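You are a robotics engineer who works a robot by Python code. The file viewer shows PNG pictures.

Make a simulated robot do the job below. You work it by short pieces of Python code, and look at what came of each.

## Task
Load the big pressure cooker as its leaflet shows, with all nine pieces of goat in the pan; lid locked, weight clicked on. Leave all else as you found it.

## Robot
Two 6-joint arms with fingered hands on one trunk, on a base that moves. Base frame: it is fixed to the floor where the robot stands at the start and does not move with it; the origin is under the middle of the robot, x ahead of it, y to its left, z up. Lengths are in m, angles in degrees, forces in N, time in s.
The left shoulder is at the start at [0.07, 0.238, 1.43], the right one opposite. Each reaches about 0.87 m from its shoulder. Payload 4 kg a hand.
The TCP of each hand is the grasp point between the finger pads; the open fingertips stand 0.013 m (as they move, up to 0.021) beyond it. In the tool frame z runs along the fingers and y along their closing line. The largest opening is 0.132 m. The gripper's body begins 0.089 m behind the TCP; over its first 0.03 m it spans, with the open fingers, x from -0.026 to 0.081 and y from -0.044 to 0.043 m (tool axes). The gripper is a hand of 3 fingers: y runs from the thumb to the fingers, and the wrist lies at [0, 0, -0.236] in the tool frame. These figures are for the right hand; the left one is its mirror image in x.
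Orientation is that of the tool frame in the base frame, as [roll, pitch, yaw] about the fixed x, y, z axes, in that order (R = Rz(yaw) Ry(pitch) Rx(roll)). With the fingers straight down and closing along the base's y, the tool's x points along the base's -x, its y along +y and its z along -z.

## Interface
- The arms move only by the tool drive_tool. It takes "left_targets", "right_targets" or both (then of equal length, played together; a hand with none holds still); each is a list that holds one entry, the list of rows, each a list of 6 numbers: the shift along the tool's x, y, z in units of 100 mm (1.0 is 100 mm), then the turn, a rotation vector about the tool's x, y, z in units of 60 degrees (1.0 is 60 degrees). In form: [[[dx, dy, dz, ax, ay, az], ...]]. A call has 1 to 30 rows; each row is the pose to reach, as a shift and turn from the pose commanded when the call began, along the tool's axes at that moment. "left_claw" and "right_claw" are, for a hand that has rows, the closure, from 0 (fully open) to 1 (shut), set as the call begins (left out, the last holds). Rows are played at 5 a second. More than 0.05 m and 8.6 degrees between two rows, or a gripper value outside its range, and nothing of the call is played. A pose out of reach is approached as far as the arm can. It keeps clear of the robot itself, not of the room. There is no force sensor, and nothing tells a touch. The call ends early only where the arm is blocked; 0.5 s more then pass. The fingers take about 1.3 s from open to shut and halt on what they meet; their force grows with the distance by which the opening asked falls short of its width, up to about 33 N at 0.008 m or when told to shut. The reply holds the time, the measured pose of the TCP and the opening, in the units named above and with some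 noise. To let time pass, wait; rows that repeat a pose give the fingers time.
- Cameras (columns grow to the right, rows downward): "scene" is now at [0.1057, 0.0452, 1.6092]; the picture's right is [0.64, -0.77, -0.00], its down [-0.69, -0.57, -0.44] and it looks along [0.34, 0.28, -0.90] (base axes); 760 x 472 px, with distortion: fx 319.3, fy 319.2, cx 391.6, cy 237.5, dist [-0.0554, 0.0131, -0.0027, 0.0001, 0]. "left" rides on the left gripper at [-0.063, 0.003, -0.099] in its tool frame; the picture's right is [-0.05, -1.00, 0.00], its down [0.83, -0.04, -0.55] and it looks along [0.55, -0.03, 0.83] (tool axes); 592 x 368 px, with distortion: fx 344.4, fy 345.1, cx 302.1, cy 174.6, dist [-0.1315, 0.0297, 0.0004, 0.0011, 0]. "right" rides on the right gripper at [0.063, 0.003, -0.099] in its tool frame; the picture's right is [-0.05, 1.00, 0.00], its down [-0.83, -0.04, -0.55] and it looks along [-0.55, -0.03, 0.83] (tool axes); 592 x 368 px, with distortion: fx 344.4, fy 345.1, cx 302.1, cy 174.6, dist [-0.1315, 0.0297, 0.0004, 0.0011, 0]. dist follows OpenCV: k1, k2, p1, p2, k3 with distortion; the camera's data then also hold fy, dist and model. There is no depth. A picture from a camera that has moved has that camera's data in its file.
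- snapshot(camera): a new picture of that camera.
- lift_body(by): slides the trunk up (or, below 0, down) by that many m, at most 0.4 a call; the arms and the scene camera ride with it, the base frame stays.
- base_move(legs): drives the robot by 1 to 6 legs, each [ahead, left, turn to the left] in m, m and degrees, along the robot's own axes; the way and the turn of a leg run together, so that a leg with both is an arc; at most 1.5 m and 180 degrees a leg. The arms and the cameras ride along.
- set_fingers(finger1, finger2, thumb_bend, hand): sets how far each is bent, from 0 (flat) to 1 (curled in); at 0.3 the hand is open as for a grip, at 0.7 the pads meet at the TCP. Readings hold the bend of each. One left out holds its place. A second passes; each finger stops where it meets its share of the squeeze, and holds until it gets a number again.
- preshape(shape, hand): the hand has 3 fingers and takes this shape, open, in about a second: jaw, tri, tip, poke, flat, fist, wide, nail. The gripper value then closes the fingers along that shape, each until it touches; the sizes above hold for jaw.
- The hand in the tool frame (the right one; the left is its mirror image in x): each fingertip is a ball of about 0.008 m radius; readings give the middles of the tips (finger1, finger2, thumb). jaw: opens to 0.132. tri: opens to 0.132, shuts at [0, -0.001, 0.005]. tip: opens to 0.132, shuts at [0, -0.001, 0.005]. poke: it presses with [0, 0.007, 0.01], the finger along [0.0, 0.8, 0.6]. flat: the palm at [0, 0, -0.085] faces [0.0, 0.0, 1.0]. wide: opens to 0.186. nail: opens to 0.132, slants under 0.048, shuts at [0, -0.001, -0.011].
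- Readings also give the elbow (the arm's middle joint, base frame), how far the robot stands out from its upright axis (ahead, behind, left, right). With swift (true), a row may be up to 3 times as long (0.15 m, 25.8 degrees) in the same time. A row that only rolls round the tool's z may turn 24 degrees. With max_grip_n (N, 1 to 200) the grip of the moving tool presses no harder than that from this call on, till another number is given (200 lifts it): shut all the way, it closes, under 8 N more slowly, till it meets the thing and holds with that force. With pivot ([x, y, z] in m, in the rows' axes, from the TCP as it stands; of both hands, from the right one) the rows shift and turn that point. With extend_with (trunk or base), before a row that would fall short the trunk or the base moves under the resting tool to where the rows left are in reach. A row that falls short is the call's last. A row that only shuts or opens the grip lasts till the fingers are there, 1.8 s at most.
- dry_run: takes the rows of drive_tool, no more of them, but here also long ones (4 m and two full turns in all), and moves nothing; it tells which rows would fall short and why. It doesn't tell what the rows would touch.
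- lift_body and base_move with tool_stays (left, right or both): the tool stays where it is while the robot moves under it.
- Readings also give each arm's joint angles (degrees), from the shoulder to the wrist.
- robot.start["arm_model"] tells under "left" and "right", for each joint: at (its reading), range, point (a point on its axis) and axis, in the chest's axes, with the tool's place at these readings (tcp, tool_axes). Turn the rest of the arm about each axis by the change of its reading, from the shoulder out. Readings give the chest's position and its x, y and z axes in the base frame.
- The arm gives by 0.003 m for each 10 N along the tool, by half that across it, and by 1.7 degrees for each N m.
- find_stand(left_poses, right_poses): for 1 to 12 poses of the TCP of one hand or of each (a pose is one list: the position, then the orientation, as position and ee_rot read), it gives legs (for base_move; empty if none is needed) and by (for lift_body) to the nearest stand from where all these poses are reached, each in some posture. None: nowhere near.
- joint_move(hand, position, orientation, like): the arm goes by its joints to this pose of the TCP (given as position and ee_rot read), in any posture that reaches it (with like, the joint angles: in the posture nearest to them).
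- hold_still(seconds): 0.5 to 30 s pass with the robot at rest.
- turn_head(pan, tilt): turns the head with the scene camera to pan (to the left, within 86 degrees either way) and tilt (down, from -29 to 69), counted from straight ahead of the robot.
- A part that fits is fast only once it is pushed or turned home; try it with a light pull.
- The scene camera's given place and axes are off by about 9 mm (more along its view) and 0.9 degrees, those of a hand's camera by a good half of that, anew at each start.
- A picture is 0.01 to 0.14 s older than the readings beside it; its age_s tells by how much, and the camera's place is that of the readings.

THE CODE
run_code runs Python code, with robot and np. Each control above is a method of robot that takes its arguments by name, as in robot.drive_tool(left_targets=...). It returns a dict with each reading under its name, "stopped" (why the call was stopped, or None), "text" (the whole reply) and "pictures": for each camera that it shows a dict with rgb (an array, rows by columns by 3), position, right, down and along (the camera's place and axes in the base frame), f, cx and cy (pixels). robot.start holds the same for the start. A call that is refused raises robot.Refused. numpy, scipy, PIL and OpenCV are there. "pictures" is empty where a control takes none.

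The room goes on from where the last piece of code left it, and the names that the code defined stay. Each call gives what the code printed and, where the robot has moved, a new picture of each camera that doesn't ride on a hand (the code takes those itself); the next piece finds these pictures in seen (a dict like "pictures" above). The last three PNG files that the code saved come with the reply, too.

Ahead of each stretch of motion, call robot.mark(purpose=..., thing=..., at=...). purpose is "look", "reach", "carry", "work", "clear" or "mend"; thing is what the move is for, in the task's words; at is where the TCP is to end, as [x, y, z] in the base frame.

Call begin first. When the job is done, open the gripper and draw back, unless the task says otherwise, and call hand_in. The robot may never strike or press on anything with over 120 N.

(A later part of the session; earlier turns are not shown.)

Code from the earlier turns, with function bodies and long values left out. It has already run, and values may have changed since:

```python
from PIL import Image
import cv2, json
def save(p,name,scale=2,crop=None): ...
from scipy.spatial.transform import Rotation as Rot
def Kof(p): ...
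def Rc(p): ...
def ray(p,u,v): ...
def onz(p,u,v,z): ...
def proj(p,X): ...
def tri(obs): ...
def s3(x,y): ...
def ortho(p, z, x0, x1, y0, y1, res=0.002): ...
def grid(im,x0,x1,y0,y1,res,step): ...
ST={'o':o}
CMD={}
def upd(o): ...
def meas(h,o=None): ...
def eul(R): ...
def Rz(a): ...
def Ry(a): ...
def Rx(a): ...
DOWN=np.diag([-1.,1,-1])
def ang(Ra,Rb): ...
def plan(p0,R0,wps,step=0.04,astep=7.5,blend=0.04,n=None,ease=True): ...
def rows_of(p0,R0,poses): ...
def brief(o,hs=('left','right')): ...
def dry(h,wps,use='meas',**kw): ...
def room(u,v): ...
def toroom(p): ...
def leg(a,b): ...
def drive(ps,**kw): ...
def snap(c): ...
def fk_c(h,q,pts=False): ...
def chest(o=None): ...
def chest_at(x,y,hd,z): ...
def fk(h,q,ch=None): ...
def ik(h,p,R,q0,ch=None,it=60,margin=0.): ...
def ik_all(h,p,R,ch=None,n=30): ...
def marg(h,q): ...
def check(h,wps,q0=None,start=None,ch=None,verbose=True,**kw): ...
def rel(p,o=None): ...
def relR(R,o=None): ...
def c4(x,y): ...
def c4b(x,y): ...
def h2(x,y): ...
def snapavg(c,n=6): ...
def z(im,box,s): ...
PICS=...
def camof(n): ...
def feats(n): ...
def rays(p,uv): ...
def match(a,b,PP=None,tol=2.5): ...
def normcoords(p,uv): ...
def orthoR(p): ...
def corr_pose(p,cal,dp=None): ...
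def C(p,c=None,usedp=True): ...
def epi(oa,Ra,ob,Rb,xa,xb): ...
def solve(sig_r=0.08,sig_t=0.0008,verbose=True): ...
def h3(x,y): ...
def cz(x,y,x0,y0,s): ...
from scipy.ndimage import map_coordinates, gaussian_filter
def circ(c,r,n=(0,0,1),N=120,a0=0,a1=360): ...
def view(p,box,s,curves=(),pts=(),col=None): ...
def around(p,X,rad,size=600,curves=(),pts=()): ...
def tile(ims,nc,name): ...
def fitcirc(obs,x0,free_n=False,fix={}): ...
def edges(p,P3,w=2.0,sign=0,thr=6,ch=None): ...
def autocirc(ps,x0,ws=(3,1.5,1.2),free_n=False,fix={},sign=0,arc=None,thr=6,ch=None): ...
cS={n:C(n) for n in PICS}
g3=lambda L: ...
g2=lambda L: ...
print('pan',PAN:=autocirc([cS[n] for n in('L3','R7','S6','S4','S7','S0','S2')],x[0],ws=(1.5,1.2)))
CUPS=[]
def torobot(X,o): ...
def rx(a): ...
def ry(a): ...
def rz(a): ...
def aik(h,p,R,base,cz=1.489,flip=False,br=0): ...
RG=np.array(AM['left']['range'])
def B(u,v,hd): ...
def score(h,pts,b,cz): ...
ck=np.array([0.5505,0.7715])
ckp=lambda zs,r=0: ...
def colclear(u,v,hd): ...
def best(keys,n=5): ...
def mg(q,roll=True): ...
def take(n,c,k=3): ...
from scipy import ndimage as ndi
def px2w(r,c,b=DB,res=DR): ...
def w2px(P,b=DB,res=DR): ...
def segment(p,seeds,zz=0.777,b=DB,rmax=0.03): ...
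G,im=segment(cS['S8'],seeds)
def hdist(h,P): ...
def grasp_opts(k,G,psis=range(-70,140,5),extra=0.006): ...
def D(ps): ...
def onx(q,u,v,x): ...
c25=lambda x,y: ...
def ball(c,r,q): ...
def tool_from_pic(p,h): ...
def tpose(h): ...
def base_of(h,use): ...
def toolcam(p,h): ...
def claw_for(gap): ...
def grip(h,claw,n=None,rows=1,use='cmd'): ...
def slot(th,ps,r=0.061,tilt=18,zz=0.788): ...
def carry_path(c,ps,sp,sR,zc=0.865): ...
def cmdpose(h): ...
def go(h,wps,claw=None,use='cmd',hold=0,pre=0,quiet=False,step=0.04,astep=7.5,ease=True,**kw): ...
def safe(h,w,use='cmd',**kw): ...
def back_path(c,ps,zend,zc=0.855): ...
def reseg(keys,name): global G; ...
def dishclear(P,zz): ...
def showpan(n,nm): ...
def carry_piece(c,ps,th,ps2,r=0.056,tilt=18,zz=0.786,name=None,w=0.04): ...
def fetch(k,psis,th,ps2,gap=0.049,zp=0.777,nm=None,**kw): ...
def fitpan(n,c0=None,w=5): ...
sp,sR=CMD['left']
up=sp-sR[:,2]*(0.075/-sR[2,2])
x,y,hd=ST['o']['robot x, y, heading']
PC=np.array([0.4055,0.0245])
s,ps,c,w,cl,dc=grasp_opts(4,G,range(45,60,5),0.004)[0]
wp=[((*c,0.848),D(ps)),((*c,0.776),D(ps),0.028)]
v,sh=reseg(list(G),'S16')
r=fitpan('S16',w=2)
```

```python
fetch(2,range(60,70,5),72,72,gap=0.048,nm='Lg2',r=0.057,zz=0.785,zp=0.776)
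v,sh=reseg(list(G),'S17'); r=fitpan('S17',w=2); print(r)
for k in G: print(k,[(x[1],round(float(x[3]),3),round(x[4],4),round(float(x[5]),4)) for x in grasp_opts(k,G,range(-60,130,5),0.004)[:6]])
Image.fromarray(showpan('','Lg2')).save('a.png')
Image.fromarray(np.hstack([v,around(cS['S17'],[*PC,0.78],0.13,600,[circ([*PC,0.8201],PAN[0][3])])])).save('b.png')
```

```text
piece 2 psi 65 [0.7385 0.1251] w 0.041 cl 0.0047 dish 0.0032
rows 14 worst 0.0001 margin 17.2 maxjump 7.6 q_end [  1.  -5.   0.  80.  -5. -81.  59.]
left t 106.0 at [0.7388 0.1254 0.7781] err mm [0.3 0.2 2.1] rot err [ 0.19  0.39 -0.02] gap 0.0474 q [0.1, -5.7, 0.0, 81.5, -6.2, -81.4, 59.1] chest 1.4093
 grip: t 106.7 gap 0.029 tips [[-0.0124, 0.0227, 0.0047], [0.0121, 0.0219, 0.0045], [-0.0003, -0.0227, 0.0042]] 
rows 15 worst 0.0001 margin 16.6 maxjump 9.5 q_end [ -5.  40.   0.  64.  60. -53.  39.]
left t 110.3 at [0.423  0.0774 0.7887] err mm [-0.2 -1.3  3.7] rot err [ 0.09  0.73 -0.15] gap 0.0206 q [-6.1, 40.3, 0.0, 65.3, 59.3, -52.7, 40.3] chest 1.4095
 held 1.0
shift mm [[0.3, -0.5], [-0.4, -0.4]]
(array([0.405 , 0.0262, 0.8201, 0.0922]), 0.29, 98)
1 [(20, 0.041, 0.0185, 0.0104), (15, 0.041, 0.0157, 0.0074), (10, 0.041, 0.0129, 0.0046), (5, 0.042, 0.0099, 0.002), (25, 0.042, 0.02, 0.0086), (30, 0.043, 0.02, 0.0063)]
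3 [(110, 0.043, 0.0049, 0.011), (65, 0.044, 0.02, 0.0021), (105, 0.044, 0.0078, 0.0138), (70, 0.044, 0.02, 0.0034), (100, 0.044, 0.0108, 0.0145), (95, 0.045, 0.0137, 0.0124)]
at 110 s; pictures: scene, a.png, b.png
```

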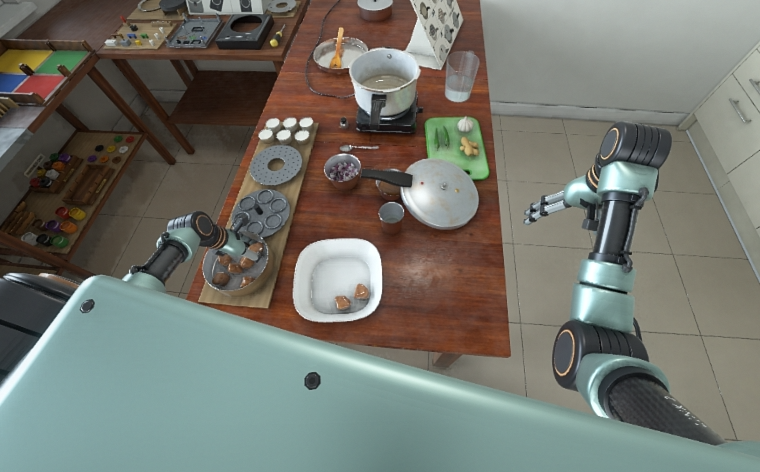

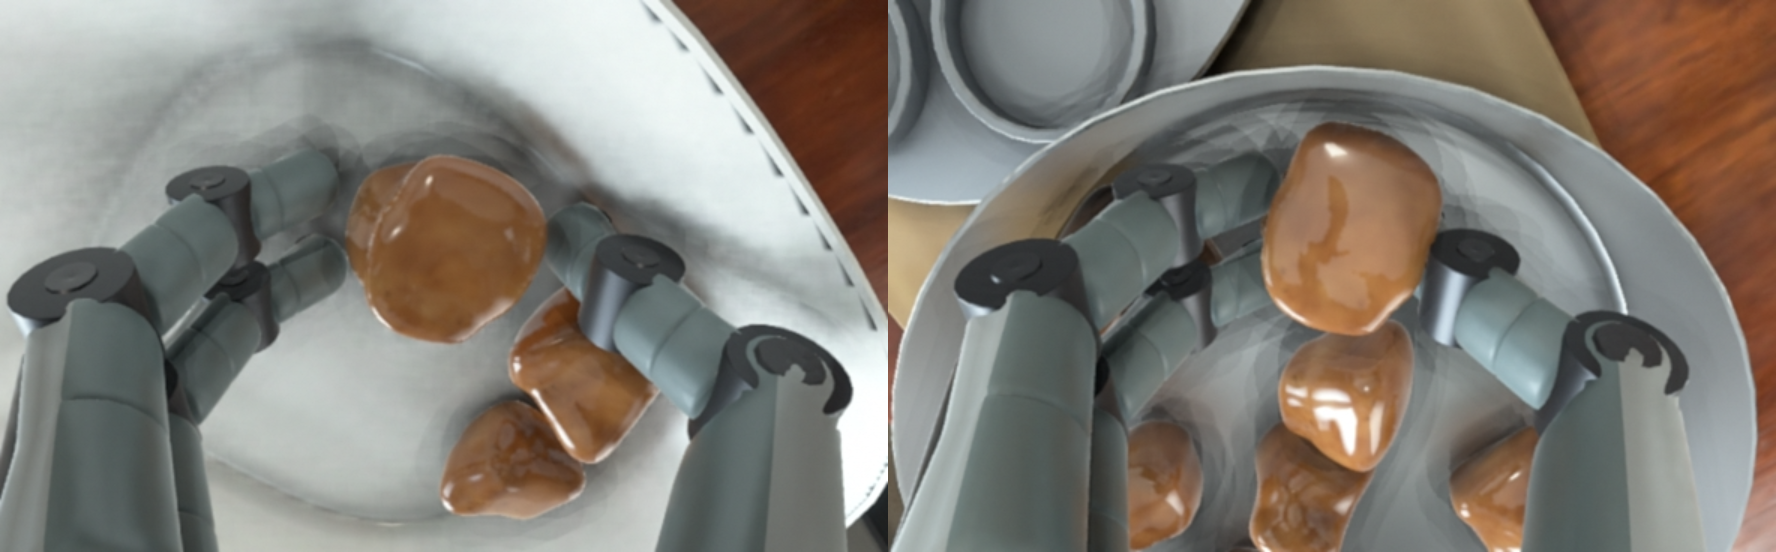

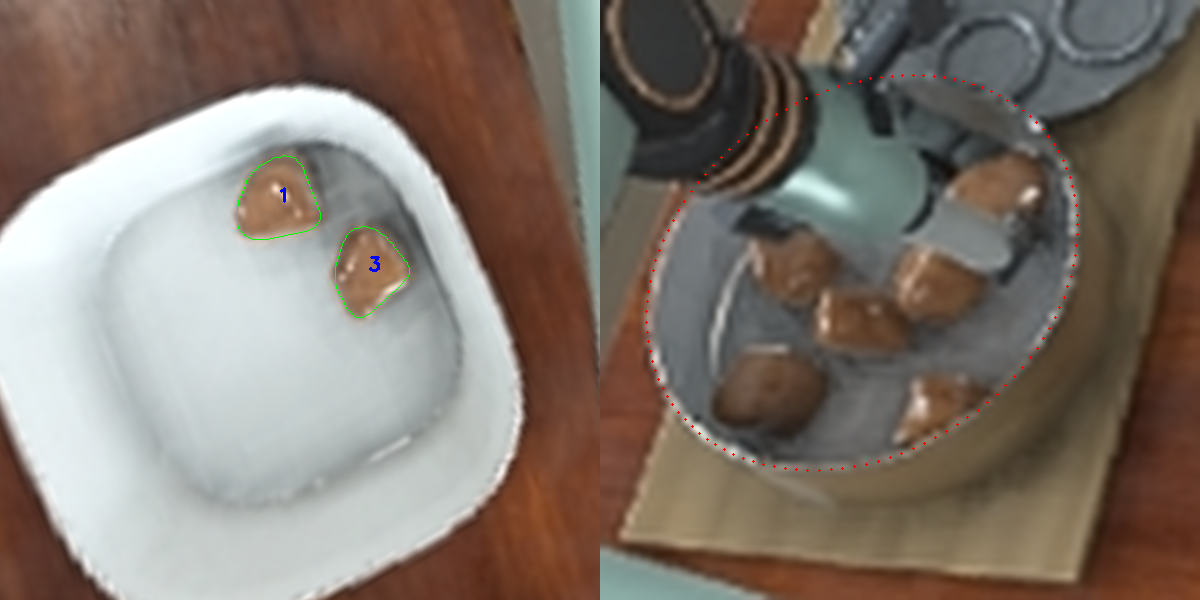

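```python
PC=np.array([0.4052,0.0255])
s,ps,c,w,cl,dc=grasp_opts(1,G,range(15,20,5),0.004)[0]; c=np.array(c)-[0.001,0]
Rp=Rz(ps)@Ry(-13)@DOWN; print(Rp[:,2],c)
sp,sR=CMD['left']; up=sp-sR[:,2]*((0.85-sp[2])/-sR[2,2]); pp=np.r_[c,0.7765]; above=pp-Rp[:,2]*0.07
wp=[(up,sR),(np.r_[(up[:2]+above[:2])/2,0.868],Rot.from_matrix([Rp,sR]).mean().as_matrix()),(above,Rp),(pp,Rp,0.028)]
assert safe('left',wp,astep=8.4)
robot.mark(purpose='reach',thing='piece of goat',at=list(map(float,pp)))
go('left',wp,claw=claw_for(0.049),pre=1,astep=8.4); take('Lg1a','left',1); G.pop(1)
take('S18','scene',3); r=fitpan('S18',w=3); print(r)
Image.fromarray(np.hstack([cv2.resize(PICS['Lg1a']['rgb'],(965,600)),around(cS['S18'],[*PC,0.78],0.13,600,[circ([*PC,0.8201],PAN[0][3])])])).save('b.png')
PB=(0.29,0.52,-0.09,0.14)
Image.fromarray(grid(ortho(cS['S18'],0.78,*PB,0.0003),*PB,0.0003,0.05)).save('c.png')
```

```text
[ 0.2173  0.0582 -0.9744] [0.7581 0.0828]
rows 14 worst 0.0001 margin 23.3 maxjump 8.5 q_end [ -8.   0.   0.  89.  13. -79.   6.]
left t 114.4 at [0.7584 0.0841 0.7799] err mm [0.3 1.4 3.4] rot err [0.59 0.16 0.12] gap 0.0501 q [-9.1, -0.1, 0.0, 90.5, 12.8, -79.0, 6.0] chest 1.4084
(array([0.397 , 0.0261, 0.8201, 0.0922]), 0.33, 108)
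at 114 s; pictures: scene, b.png, c.png
```

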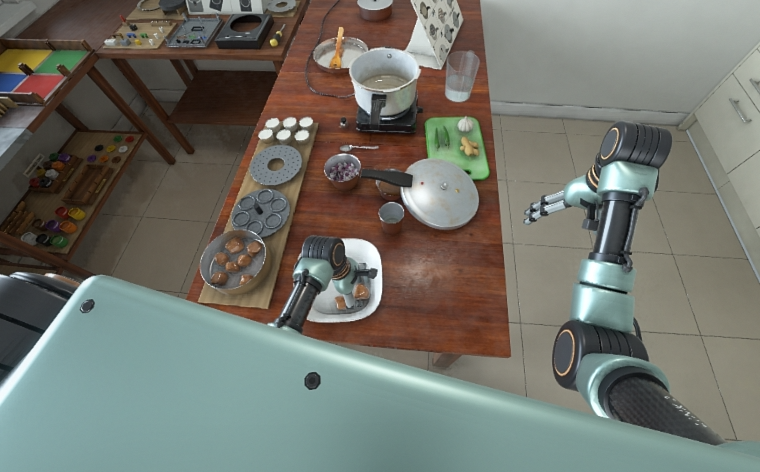

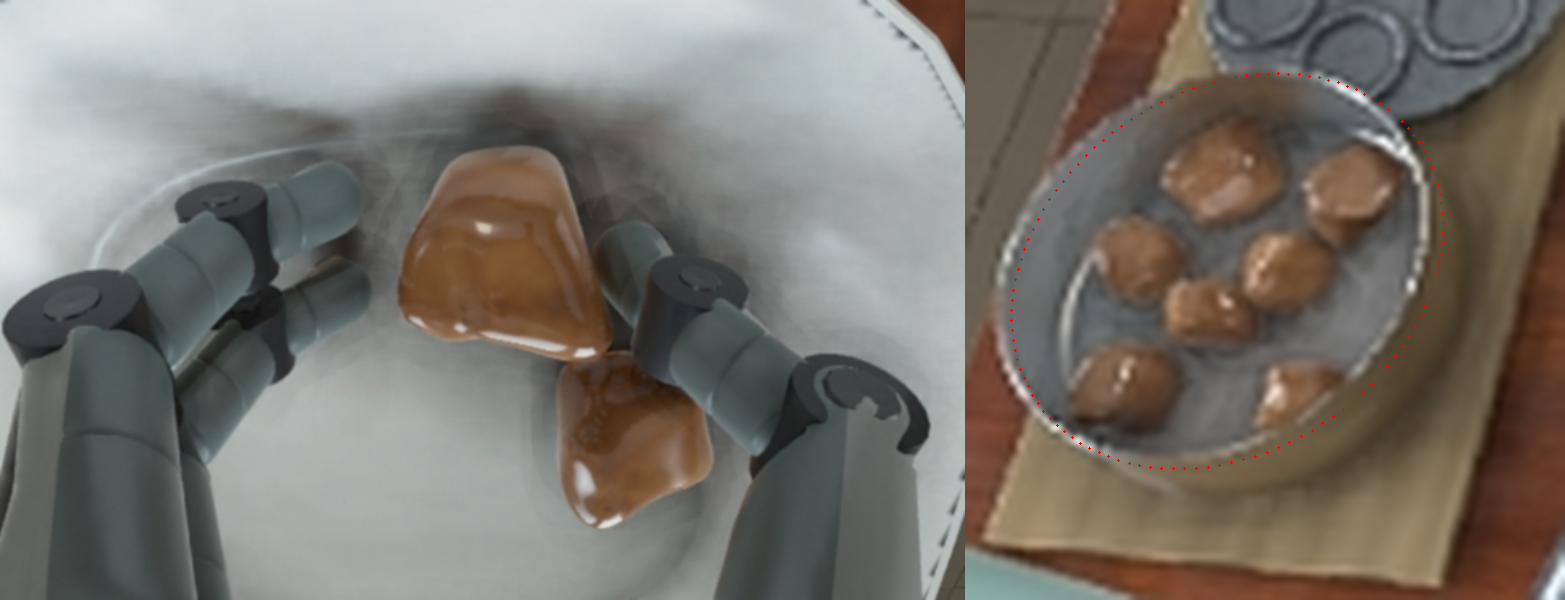

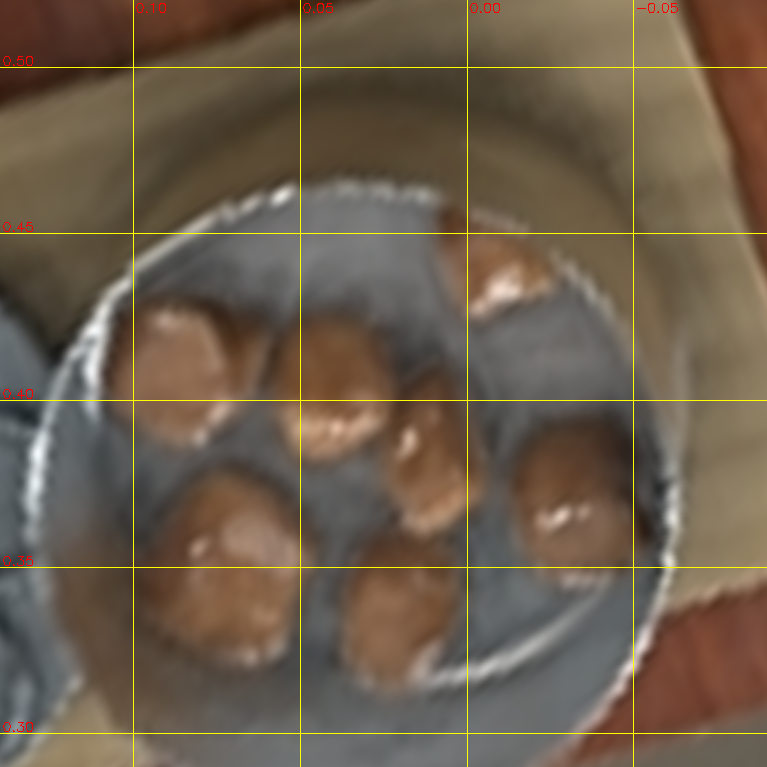

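```python
PC=np.array([0.3972,0.0256])
grip('left',claw_for(0.02),8)
sp,sR=slot(22,22,0.056,18,0.785); up=sp-sR[:,2]*((0.855-sp[2])/-sR[2,2])
wp=[(pp-Rp[:,2]*0.078,Rp),(np.r_[(up[:2]+above[:2])/2,0.875],Rot.from_matrix([Rp,sR]).mean().as_matrix()),(up,sR),(sp,sR,0.028)]
assert safe('left',wp,astep=8.4)
robot.mark(purpose='carry',thing='piece of goat',at=list(map(float,sp)))
go('left',wp,astep=8.4); take('Lg1b','left',1)
v,sh=reseg(list(G),'S19'); r=fitpan('S19',w=2); print(r)
for k in G: print(k,[(x[1],round(float(x[3]),3),round(x[4],4),round(float(x[5]),4)) for x in grasp_opts(k,G,range(-80,130,5),0.004)[:6]])
Image.fromarray(showpan('','Lg1')).save('a.png')
Image.fromarray(np.hstack([v,around(cS['S19'],[*PC,0.78],0.13,600,[circ([*PC,0.8201],PAN[0][3])])])).save('b.png')
```

```text
grip: t 115.3 gap 0.0249 tips [[-0.0123, 0.0209, 0.0063], [0.0121, 0.0233, 0.0051], [0.0, -0.0212, 0.005]] 
rows 14 worst 0.0001 margin 23.4 maxjump 9.1 q_end [  0.  39.   0.  57.  64. -68. -15.]
left t 118.8 at [0.449  0.0473 0.7893] err mm [-0.1  0.8  4.3] rot err [ 0.72  0.65 -0.15] gap 0.0212 q [-1.7, 40.2, 0.0, 59.4, 64.3, -67.7, -14.0] chest 1.4089
shift mm [[-0.2, -0.2]]
(array([0.3939, 0.0274, 0.8201, 0.0922]), 0.22, 100)
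3 [(-45, 0.035, 0.02, 0.0115), (-40, 0.036, 0.02, 0.0089), (-35, 0.036, 0.02, 0.0064), (-30, 0.036, 0.02, 0.004), (-50, 0.036, 0.02, 0.0135), (-25, 0.036, 0.02, 0.0017)]
at 119 s; pictures: scene, a.png, b.png
```

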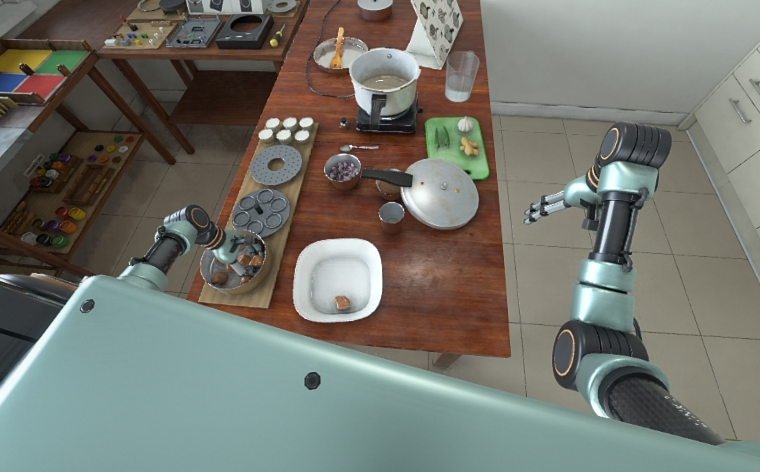

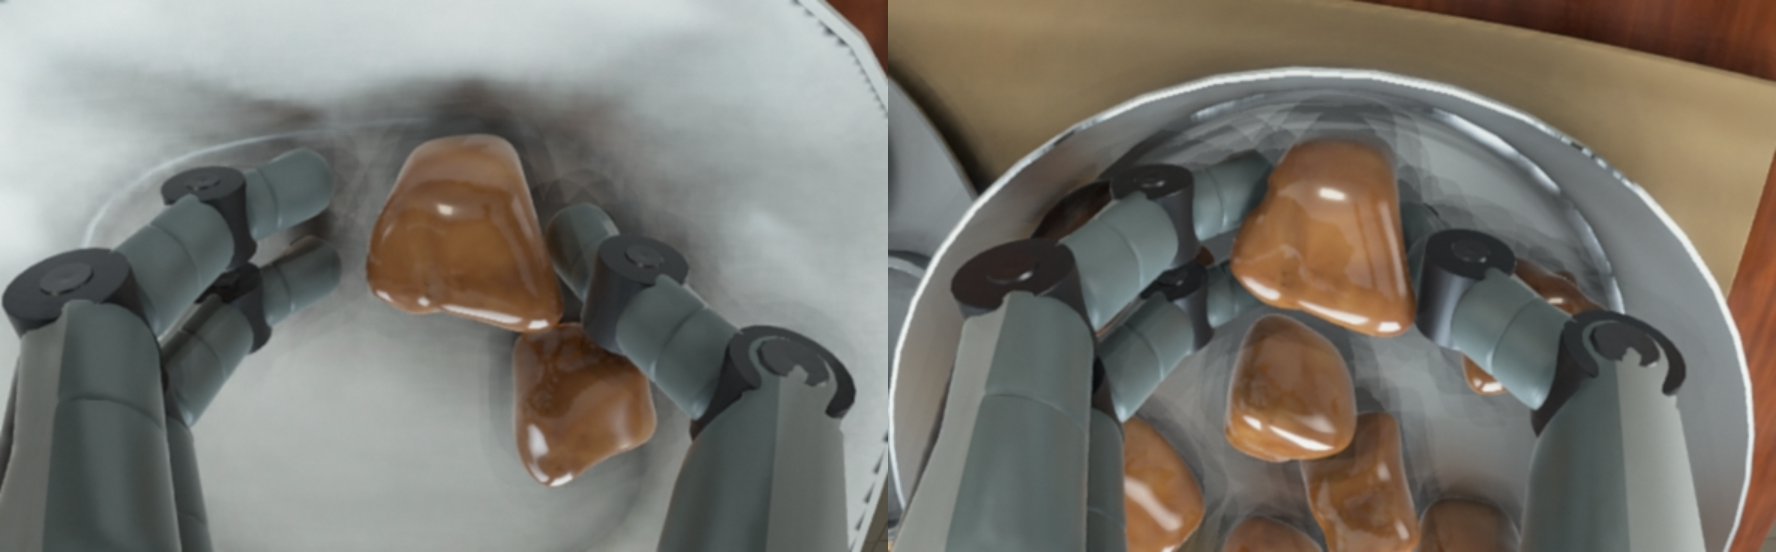

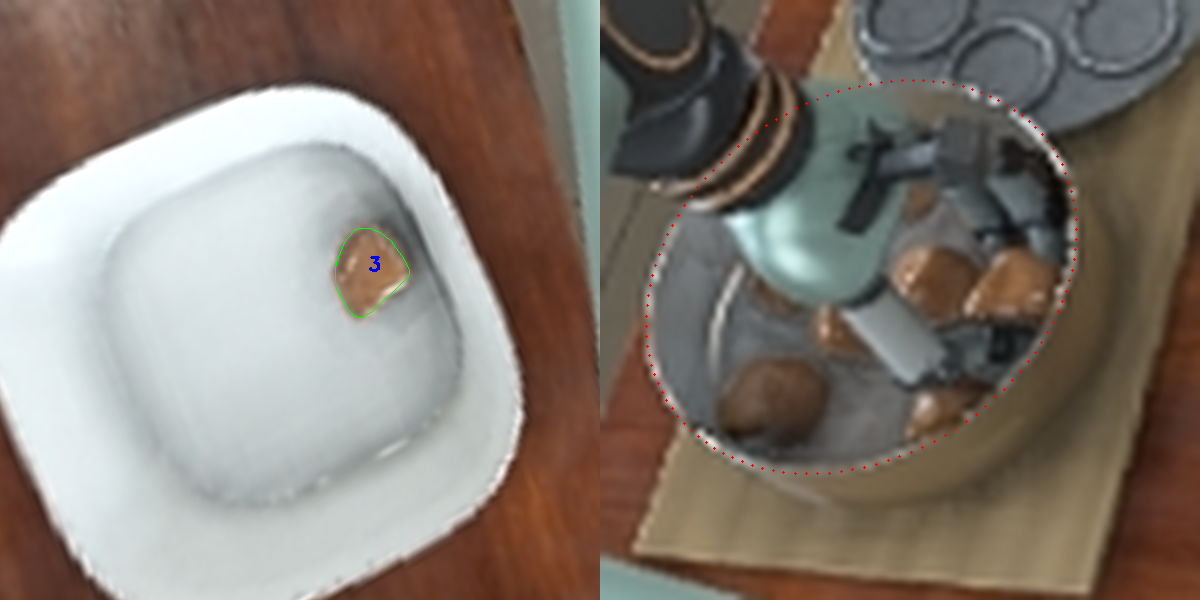

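```python
s,ps,c,w,cl,dc=grasp_opts(3,G,range(-45,-35,5),0.004)[0]; c=np.array(c)-[0.0005,0]
wp=back_path(c,ps,0.775)
assert safe('left',wp,astep=8.4)
robot.mark(purpose='reach',thing='piece of goat',at=[*map(float,c),0.775])
go('left',wp,claw=claw_for(0.044),pre=1,astep=8.4); take('Lg3a','left',1)
take('S20','scene',3); r=fitpan('S20',c0=(0.394,0.027),w=4); print(r)
Image.fromarray(np.hstack([cv2.resize(PICS['Lg3a']['rgb'],(965,600)),around(cS['S20'],[*PC,0.78],0.13,600,[circ(r[0][:3],PAN[0][3])])])).save('b.png')
Image.fromarray(grid(ortho(cS['S20'],0.78,*PB,0.0003),*PB,0.0003,0.05)).save('c.png')
```

```text
rows 14 worst 0.0001 margin 20.4 maxjump 11.9 q_end [-14.  -2.   0.  95.  -2. -81. -52.]
left t 122.9 at [0.7272 0.0371 0.777 ] err mm [2.2 0.4 2. ] rot err [ 0.36 -0.03 -0.18] gap 0.045 q [-15.2, -2.7, 0.0, 96.4, -2.6, -80.7, -52.2] chest 1.4099
(array([0.3964, 0.0271, 0.8201, 0.0922]), 0.34, 111)
at 123 s; pictures: scene, b.png, c.png
```

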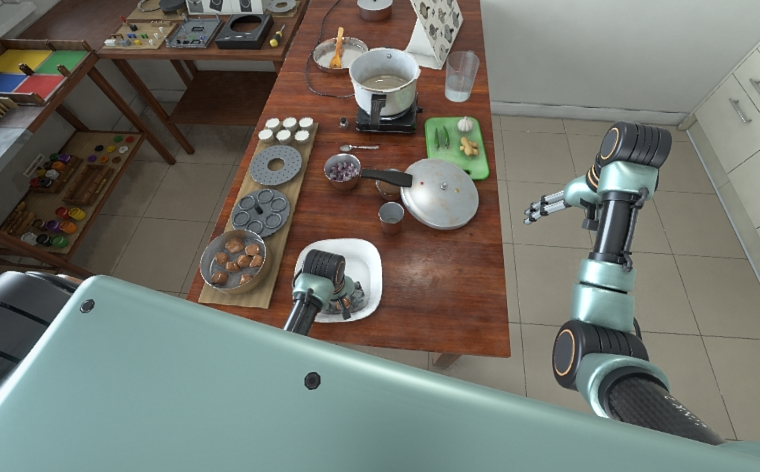

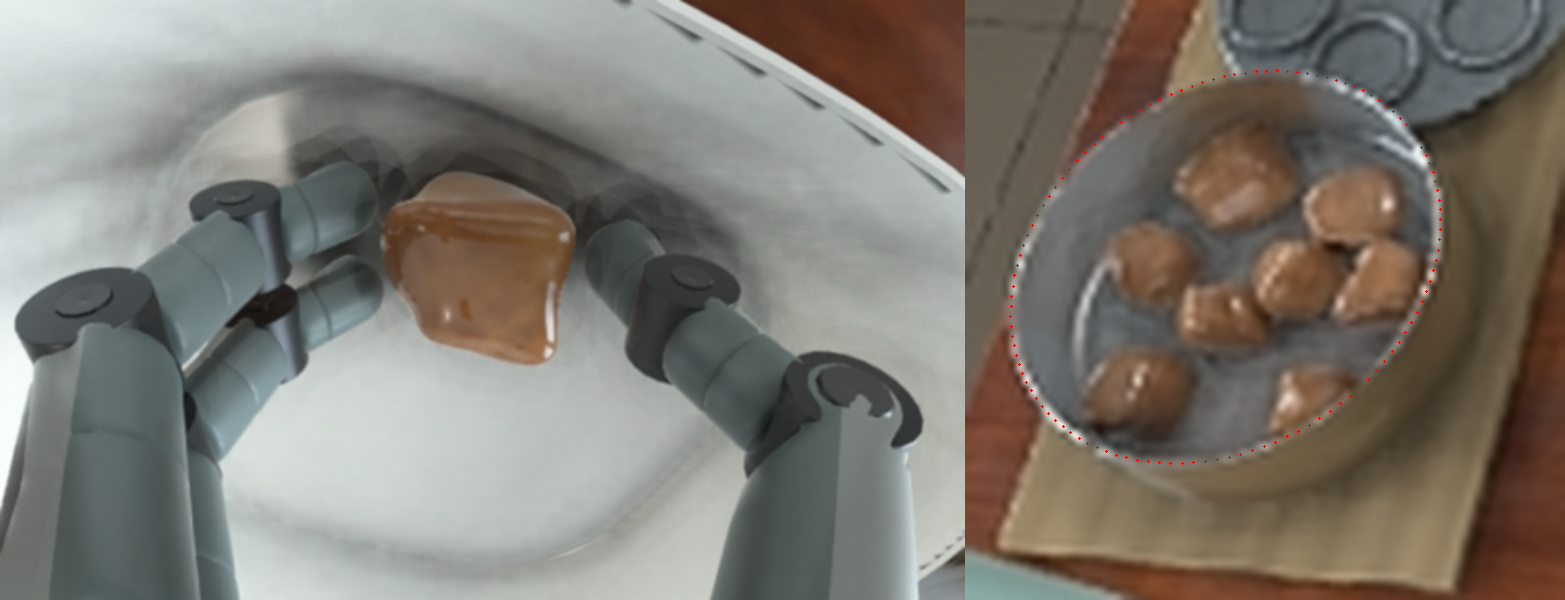

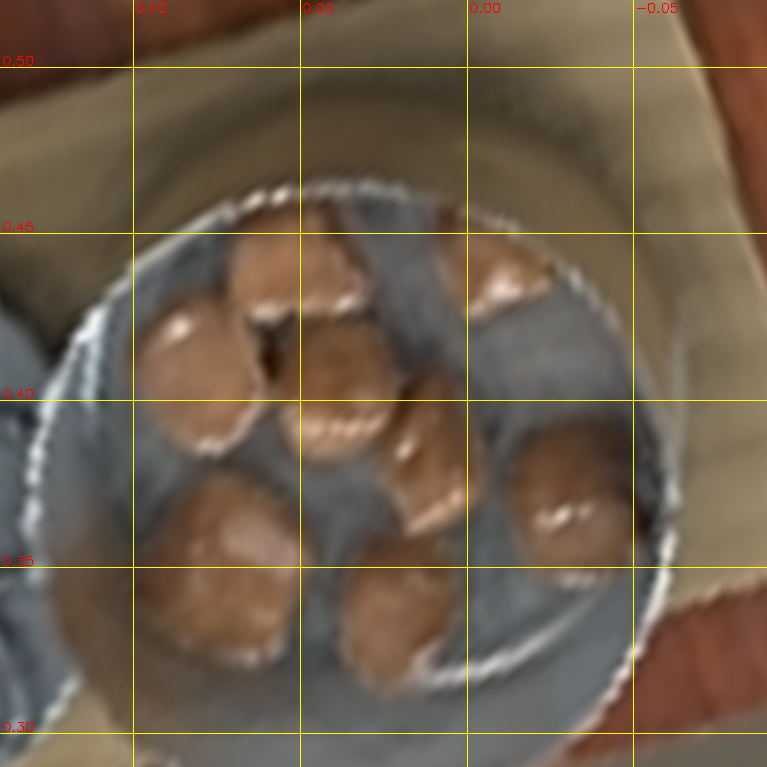

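```python
PC=np.array([0.3964,0.0268])
carry_piece(c,ps,285.5,-72,r=0.058,tilt=18,zz=0.791,name='Lg3b',w=0.037)
sp,sR=CMD['left']; up=sp-sR[:,2]*(0.07/-sR[2,2])
Image.fromarray(showpan('','Lg3')).save('a.png')
```

```text
grip: t 123.6 gap 0.0286 tips [[-0.012, 0.0217, 0.0048], [0.0123, 0.0208, 0.0052], [-0.0006, -0.0244, 0.004]] 
rows 14 worst 0.0001 margin 17.0 maxjump 10.1 q_end [  3.  37.   0.  57.  37. -85. -99.]
left t 127.0 at [ 0.4102 -0.0285  0.7947] err mm [-1.7  0.6  3.7] rot err [ 0.02 -0.11  0.05] gap 0.0193 q [1.5, 38.5, 0.0, 59.0, 38.8, -85.2, -98.2] chest 1.4098
 held 1.0
at 127 s; pictures: scene, a.png
```

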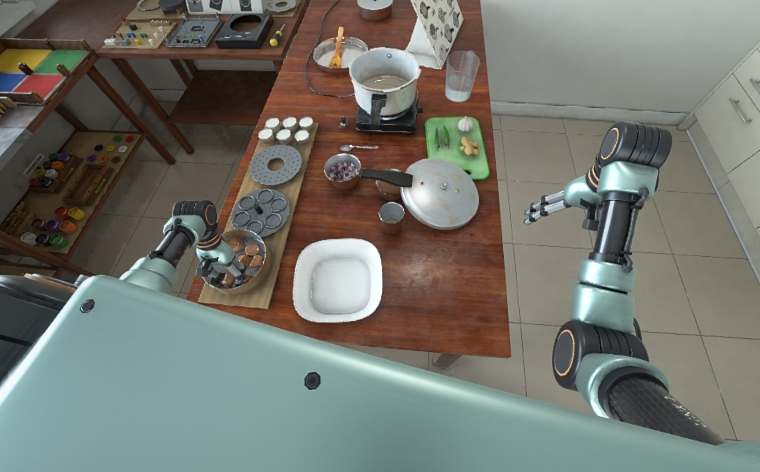

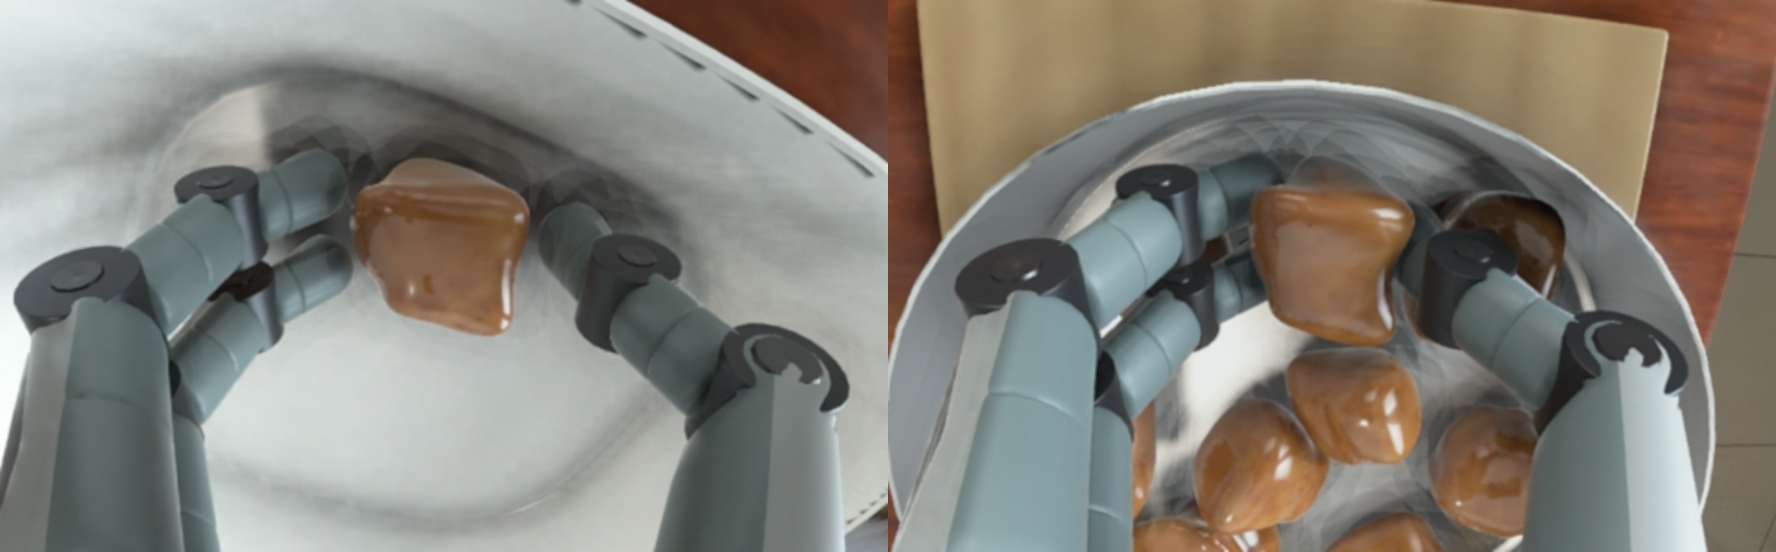

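```python
o=ST['o']
tp=rel((0.33,0.40,0.93)); tR=D(-20)
wp=[(up,sR),(tp,tR)]
assert safe('left',wp,astep=8.4)
robot.mark(purpose='clear',thing='pan',at=list(map(float,tp)))
go('left',wp,claw=claw_for(0.04),pre=1,astep=8.4)
take('S21','scene',4); take('L21','left',1); r=fitpan('S21',w=4); print(r)
Image.fromarray(np.hstack([cv2.resize(PICS['L21']['rgb'],(965,600)),around(cS['S21'],[*PC,0.78],0.13,600,[circ(r[0][:3],PAN[0][3])])])).save('b.png')
# plane sweep for the cooker floor
b=(0.47,0.63,0.69,0.85); ims={}
for zz in np.arange(0.815,0.865,0.005):
    A=ortho(cS['R6'],zz,*b,0.001).astype(float); out=[]
    xs=b[1]-np.arange(A.shape[0])*0.001; ys=b[3]-np.arange(A.shape[1])*0.001; X,Y=np.meshgrid(xs,ys,indexing='ij')
    def vis(p):
        o_=p['position']; t=(0.954-zz)/(o_[2]-zz); return np.hypot(X+(o_[0]-X)*t-0.5505,Y+(o_[1]-Y)*t-0.7715)<0.1
    hp=lambda I:(lambda g:gaussian_filter(g,2)-gaussian_filter(g,7))(I[...,2])
    for n in('S5','S6','S7','S4','S8','S21'):
        Bm=ortho(cS[n],zz,*b,0.001).astype(float); m=ndi.binary_erosion(vis(cS['R6'])&vis(cS[n])&(np.hypot(X-0.5505,Y-0.7715)<0.085),iterations=8)
        out.append(np.corrcoef(hp(A)[m],hp(Bm)[m])[0,1] if m.sum()>300 else 0)
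    print(round(zz,3),np.round(out,2))
```

```text
rows 10 worst 0.0001 margin 21.5 maxjump 13.1 q_end [-21.  51.   0. 115.  47. -86.  -8.]
left t 130.3 at [0.5445 0.0215 0.9307] err mm [-0.7  0.4  0.7] rot err [ 0.17 -0.1   0.24] gap 0.0386 q [-21.6, 51.9, 0.0, 115.6, 47.2, -84.9, -6.7] chest 1.4094
(array([0.3945, 0.0246, 0.8201, 0.0922]), 0.33, 77)
0.815 [0.17 0.1  0.05 0.   0.   0.  ]
0.82 [ 0.42  0.15 -0.1   0.    0.    0.  ]
0.825 [ 0.61  0.21 -0.32  0.    0.    0.  ]
0.83 [ 0.82  0.26 -0.1   0.    0.    0.  ]
0.835 [0.94 0.3  0.55 0.83 0.   0.  ]
0.84 [0.94 0.31 0.93 0.93 0.75 0.81]
0.845 [ 0.84  0.26  0.54  0.47 -0.58 -0.63]
0.85 [ 0.67  0.18 -0.16 -0.23  0.07 -0.07]
0.855 [ 0.52  0.09 -0.27 -0.23  0.13  0.13]
0.86 [ 0.15  0.03 -0.   -0.08 -0.09  0.02]
0.865 [ 0.15  0.02 -0.02  0.01  0.03 -0.  ]
at 130 s; pictures: scene, b.png
```

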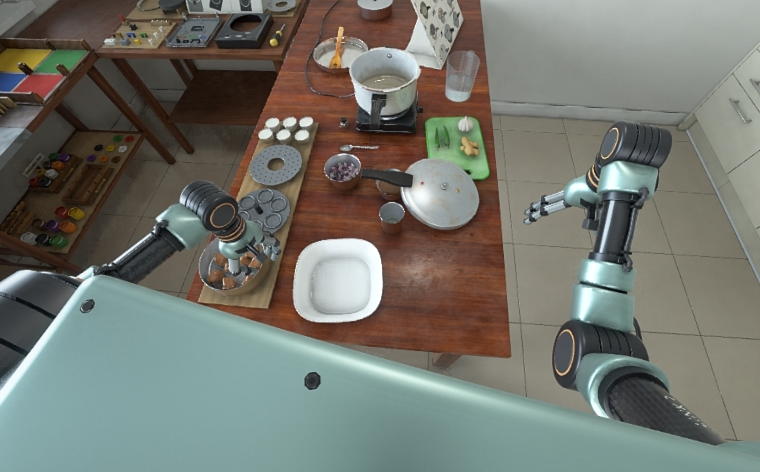

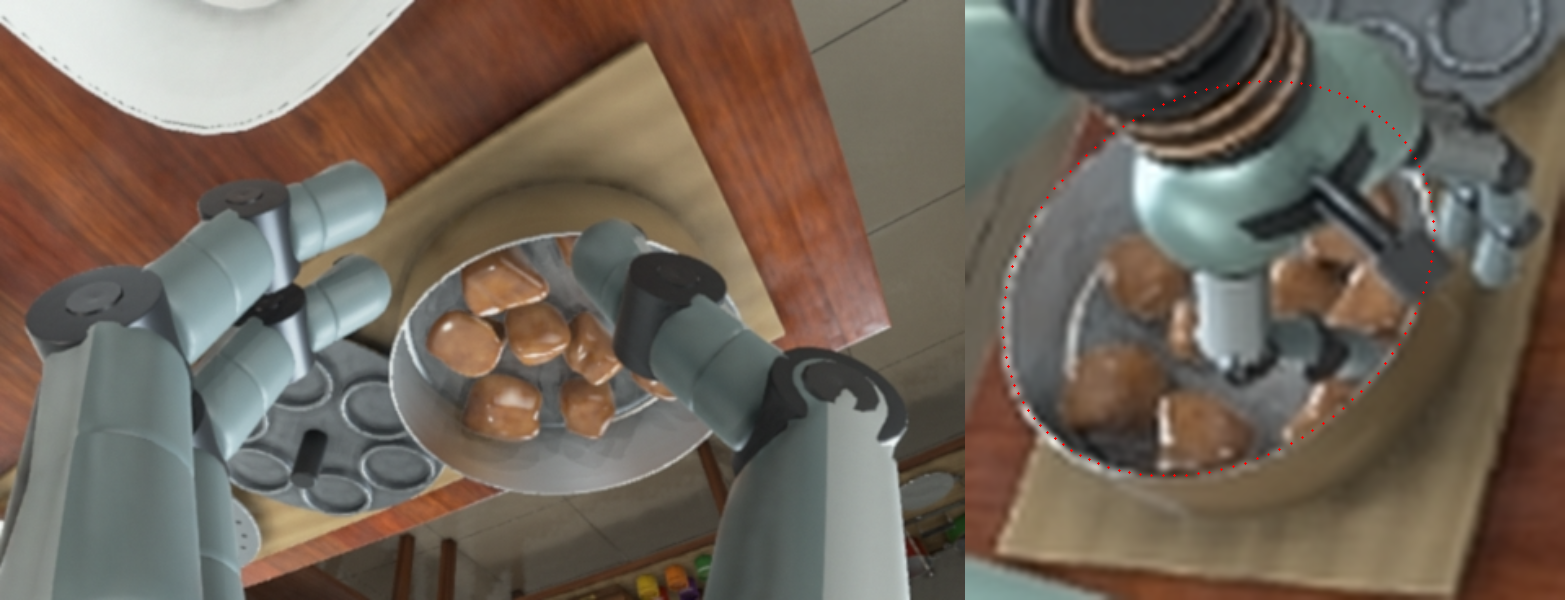

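```python
def mg(q,roll=True):
    if q is None: return -99
    idx=[0,4,5]+([6] if roll else [])
    m=min(min(q[i]-RG[i,0],RG[i,1]-q[i]) for i in idx)
    return min(m,(q[3]-20)/1.5,RG[3,1]-q[3],(84-q[1]) if q[1]<90 else 99,2*(q[1]+7))
T=dict(trivet=[(0.294+dx,0.390+dy,zz) for zz in(0.78,0.88) for dx,dy in[(0.045,0.013)]]+[(0.40,0.56,0.98)]+[(ck[0]-0.04,ck[1]-0.015,zz) for zz in(0.99,0.857)],
 panplace=ckp((1.03,0.9)),
 cups=[(*c[:2],zz) for c in CUPS for zz in(0.785,0.86)]+[(0.38,0.64,0.98)]+ckp((1.0,0.94),0.06)+[(0.428,0.656,0.785),(0.428,0.656,0.95)]+ckp((1.06,)),
 panpick=[(0.395,0.025,0.805),(0.395,0.025,0.92)], standpick=[(0.352,0.202,0.8),(0.352,0.202,0.92)])
for k in T:
    out=[]
    for cz_ in(1.41,1.45,1.49):
        rr=[]
        for u in (-0.05,0,0.05,0.1,0.15,0.2):
            for v in np.arange(-0.25,0.45,0.025):
                for hd in range(-40,11,10):
                    if colclear(u,v,hd)<0.09: continue
                    if v<0.12 and u>0.01: continue
                    rr.append((round(float(score('left',T[k],B(u,v,hd),cz_)),1),u,round(float(v),3),hd))
        print(k,cz_,sorted(rr,reverse=True)[:5])
```

```text
trivet 1.41 [(14.8, 0, 0.325, -40), (14.5, 0.1, 0.15, -20), (13.2, 0.05, 0.225, -30), (12.9, 0, 0.35, -40), (8.6, 0, 0.3, -40)]
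trivet 1.45 [(12.0, 0, 0.35, -40), (11.0, 0.05, 0.225, -30), (9.8, 0.1, 0.15, -20), (9.8, 0, 0.325, -40), (9.4, 0.05, 0.25, -30)]
trivet 1.49 [(14.3, 0.05, 0.3, -40), (13.2, 0.1, 0.2, -30), (11.3, 0.05, 0.275, -40), (10.4, 0.15, 0.125, -20), (9.6, 0.15, 0.15, -20)]
panplace 1.41 [(21.0, 0.15, 0.175, -20), (20.5, 0.1, 0.3, -30), (20.1, 0.15, 0.2, -20), (19.8, 0.05, 0.425, -40), (19.4, 0.05, 0.4, -40)]
panplace 1.45 [(25.1, 0.15, 0.35, -30), (25.1, 0.1, 0.3, -30), (25.0, 0.05, 0.4, -40), (24.7, 0.15, 0.175, -20), (22.8, 0.15, 0.2, -20)]
panplace 1.49 [(27.4, 0.1, 0.425, -40), (26.9, 0.15, 0.325, -30), (26.3, 0.15, 0.35, -30), (22.6, 0.1, 0.325, -30), (22.4, 0.1, 0.35, -30)]
cups 1.41 [(9.2, 0.1, 0.225, -20), (7.3, 0.1, 0.25, -20), (6.8, 0.05, 0.3, -30), (5.0, 0.15, 0.175, -10), (3.9, 0.15, 0.15, -10)]
cups 1.45 [(7.5, 0.15, 0.225, -20), (7.0, 0.2, 0.2, -10), (5.5, 0.2, 0.175, -10), (5.4, 0.15, 0.2, -10), (4.9, 0.2, 0.175, 0)]
cups 1.49 [(11.9, 0.15, 0.225, -20), (10.7, 0.2, 0.2, -10), (10.3, 0.2, 0.175, -10), (8.7, 0.1, 0.275, -30), (8.3, 0.15, 0.2, -20)]
panpick 1.41 [(22.0, -0.05, -0.25, -30), (18.8, -0.05, -0.15, -40), (18.8, -0.05, -0.175, -40), (18.6, -0.05, -0.225, -30), (18.1, -0.05, -0.2, -40)]
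panpick 1.45 [(27.5, -0.05, -0.25, -30), (25.4, -0.05, -0.175, -40), (24.8, -0.05, -0.2, -40), (24.5, -0.05, -0.225, -40), (23.3, -0.05, -0.15, -40)]
panpick 1.49 [(32.1, -0.05, -0.2, -40), (31.9, -0.05, -0.175, -40), (31.9, -0.05, -0.225, -40), (31.5, -0.05, -0.25, -30), (29.3, 0, -0.225, -30)]
standpick 1.41 [(29.3, -0.05, -0.175, -20), (29.1, 0, -0.25, -10), (27.6, -0.05, -0.2, -20), (23.7, 0, -0.225, -10), (23.6, -0.05, -0.1, -30)]
standpick 1.45 [(35.4, -0.05, -0.2, -20), (31.7, -0.05, -0.225, -20), (30.6, -0.05, -0.175, -20), (30.5, 0, -0.25, -10), (30.5, -0.05, -0.125, -30)]
standpick 1.49 [(37.6, -0.05, -0.125, -30), (36.4, 0, -0.2, -20), (36.2, -0.05, -0.1, -30), (35.8, 0, -0.175, -20), (34.4, -0.05, -0.2, -20)]
at 130 s; pictures: none, as the robot has not moved
```

```python
robot.mark(purpose='reach',thing='trivet',at=[0.30,0.39,0.99])
upd(robot.lift_body(by=0.065))
drive([B(0.12,-0.62,50),B(-0.10,-0.18,5),B(-0.03,0.15,-15),B(0.125,0.165,-20)])
take('S22','scene',4); take('L22','left',2); take('R22','right',1)
save(PICS['L22'],'a.png'); save(PICS['S22'],'b.png',3,(100,50,660,420))
```

```text
legs [[-0.401, 0.648, -30.4], [0.008, 0.505, -45.0], [0.041, 0.337, -20.0], [0.143, 0.061, -5.0]]
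t 141.8 stopped None base [0.0693, 0.1999, -3.4] chestz 1.4736
  left [0.4257, 0.5814, 0.9962] [180.0, 0.1, 59.9] gap 0.0386 q [-21.6, 52.1, 0.0, 115.6, 47.5, -84.8, -6.7]
  right [0.6069, -0.0754, 1.0863] [179.8, 2.8, 176.6] gap 0.1322 q [27.0, 0.8, 0.0, 90.9, 1.1, -114.9, -89.8]
at 142 s; pictures: scene, a.png, b.png
```

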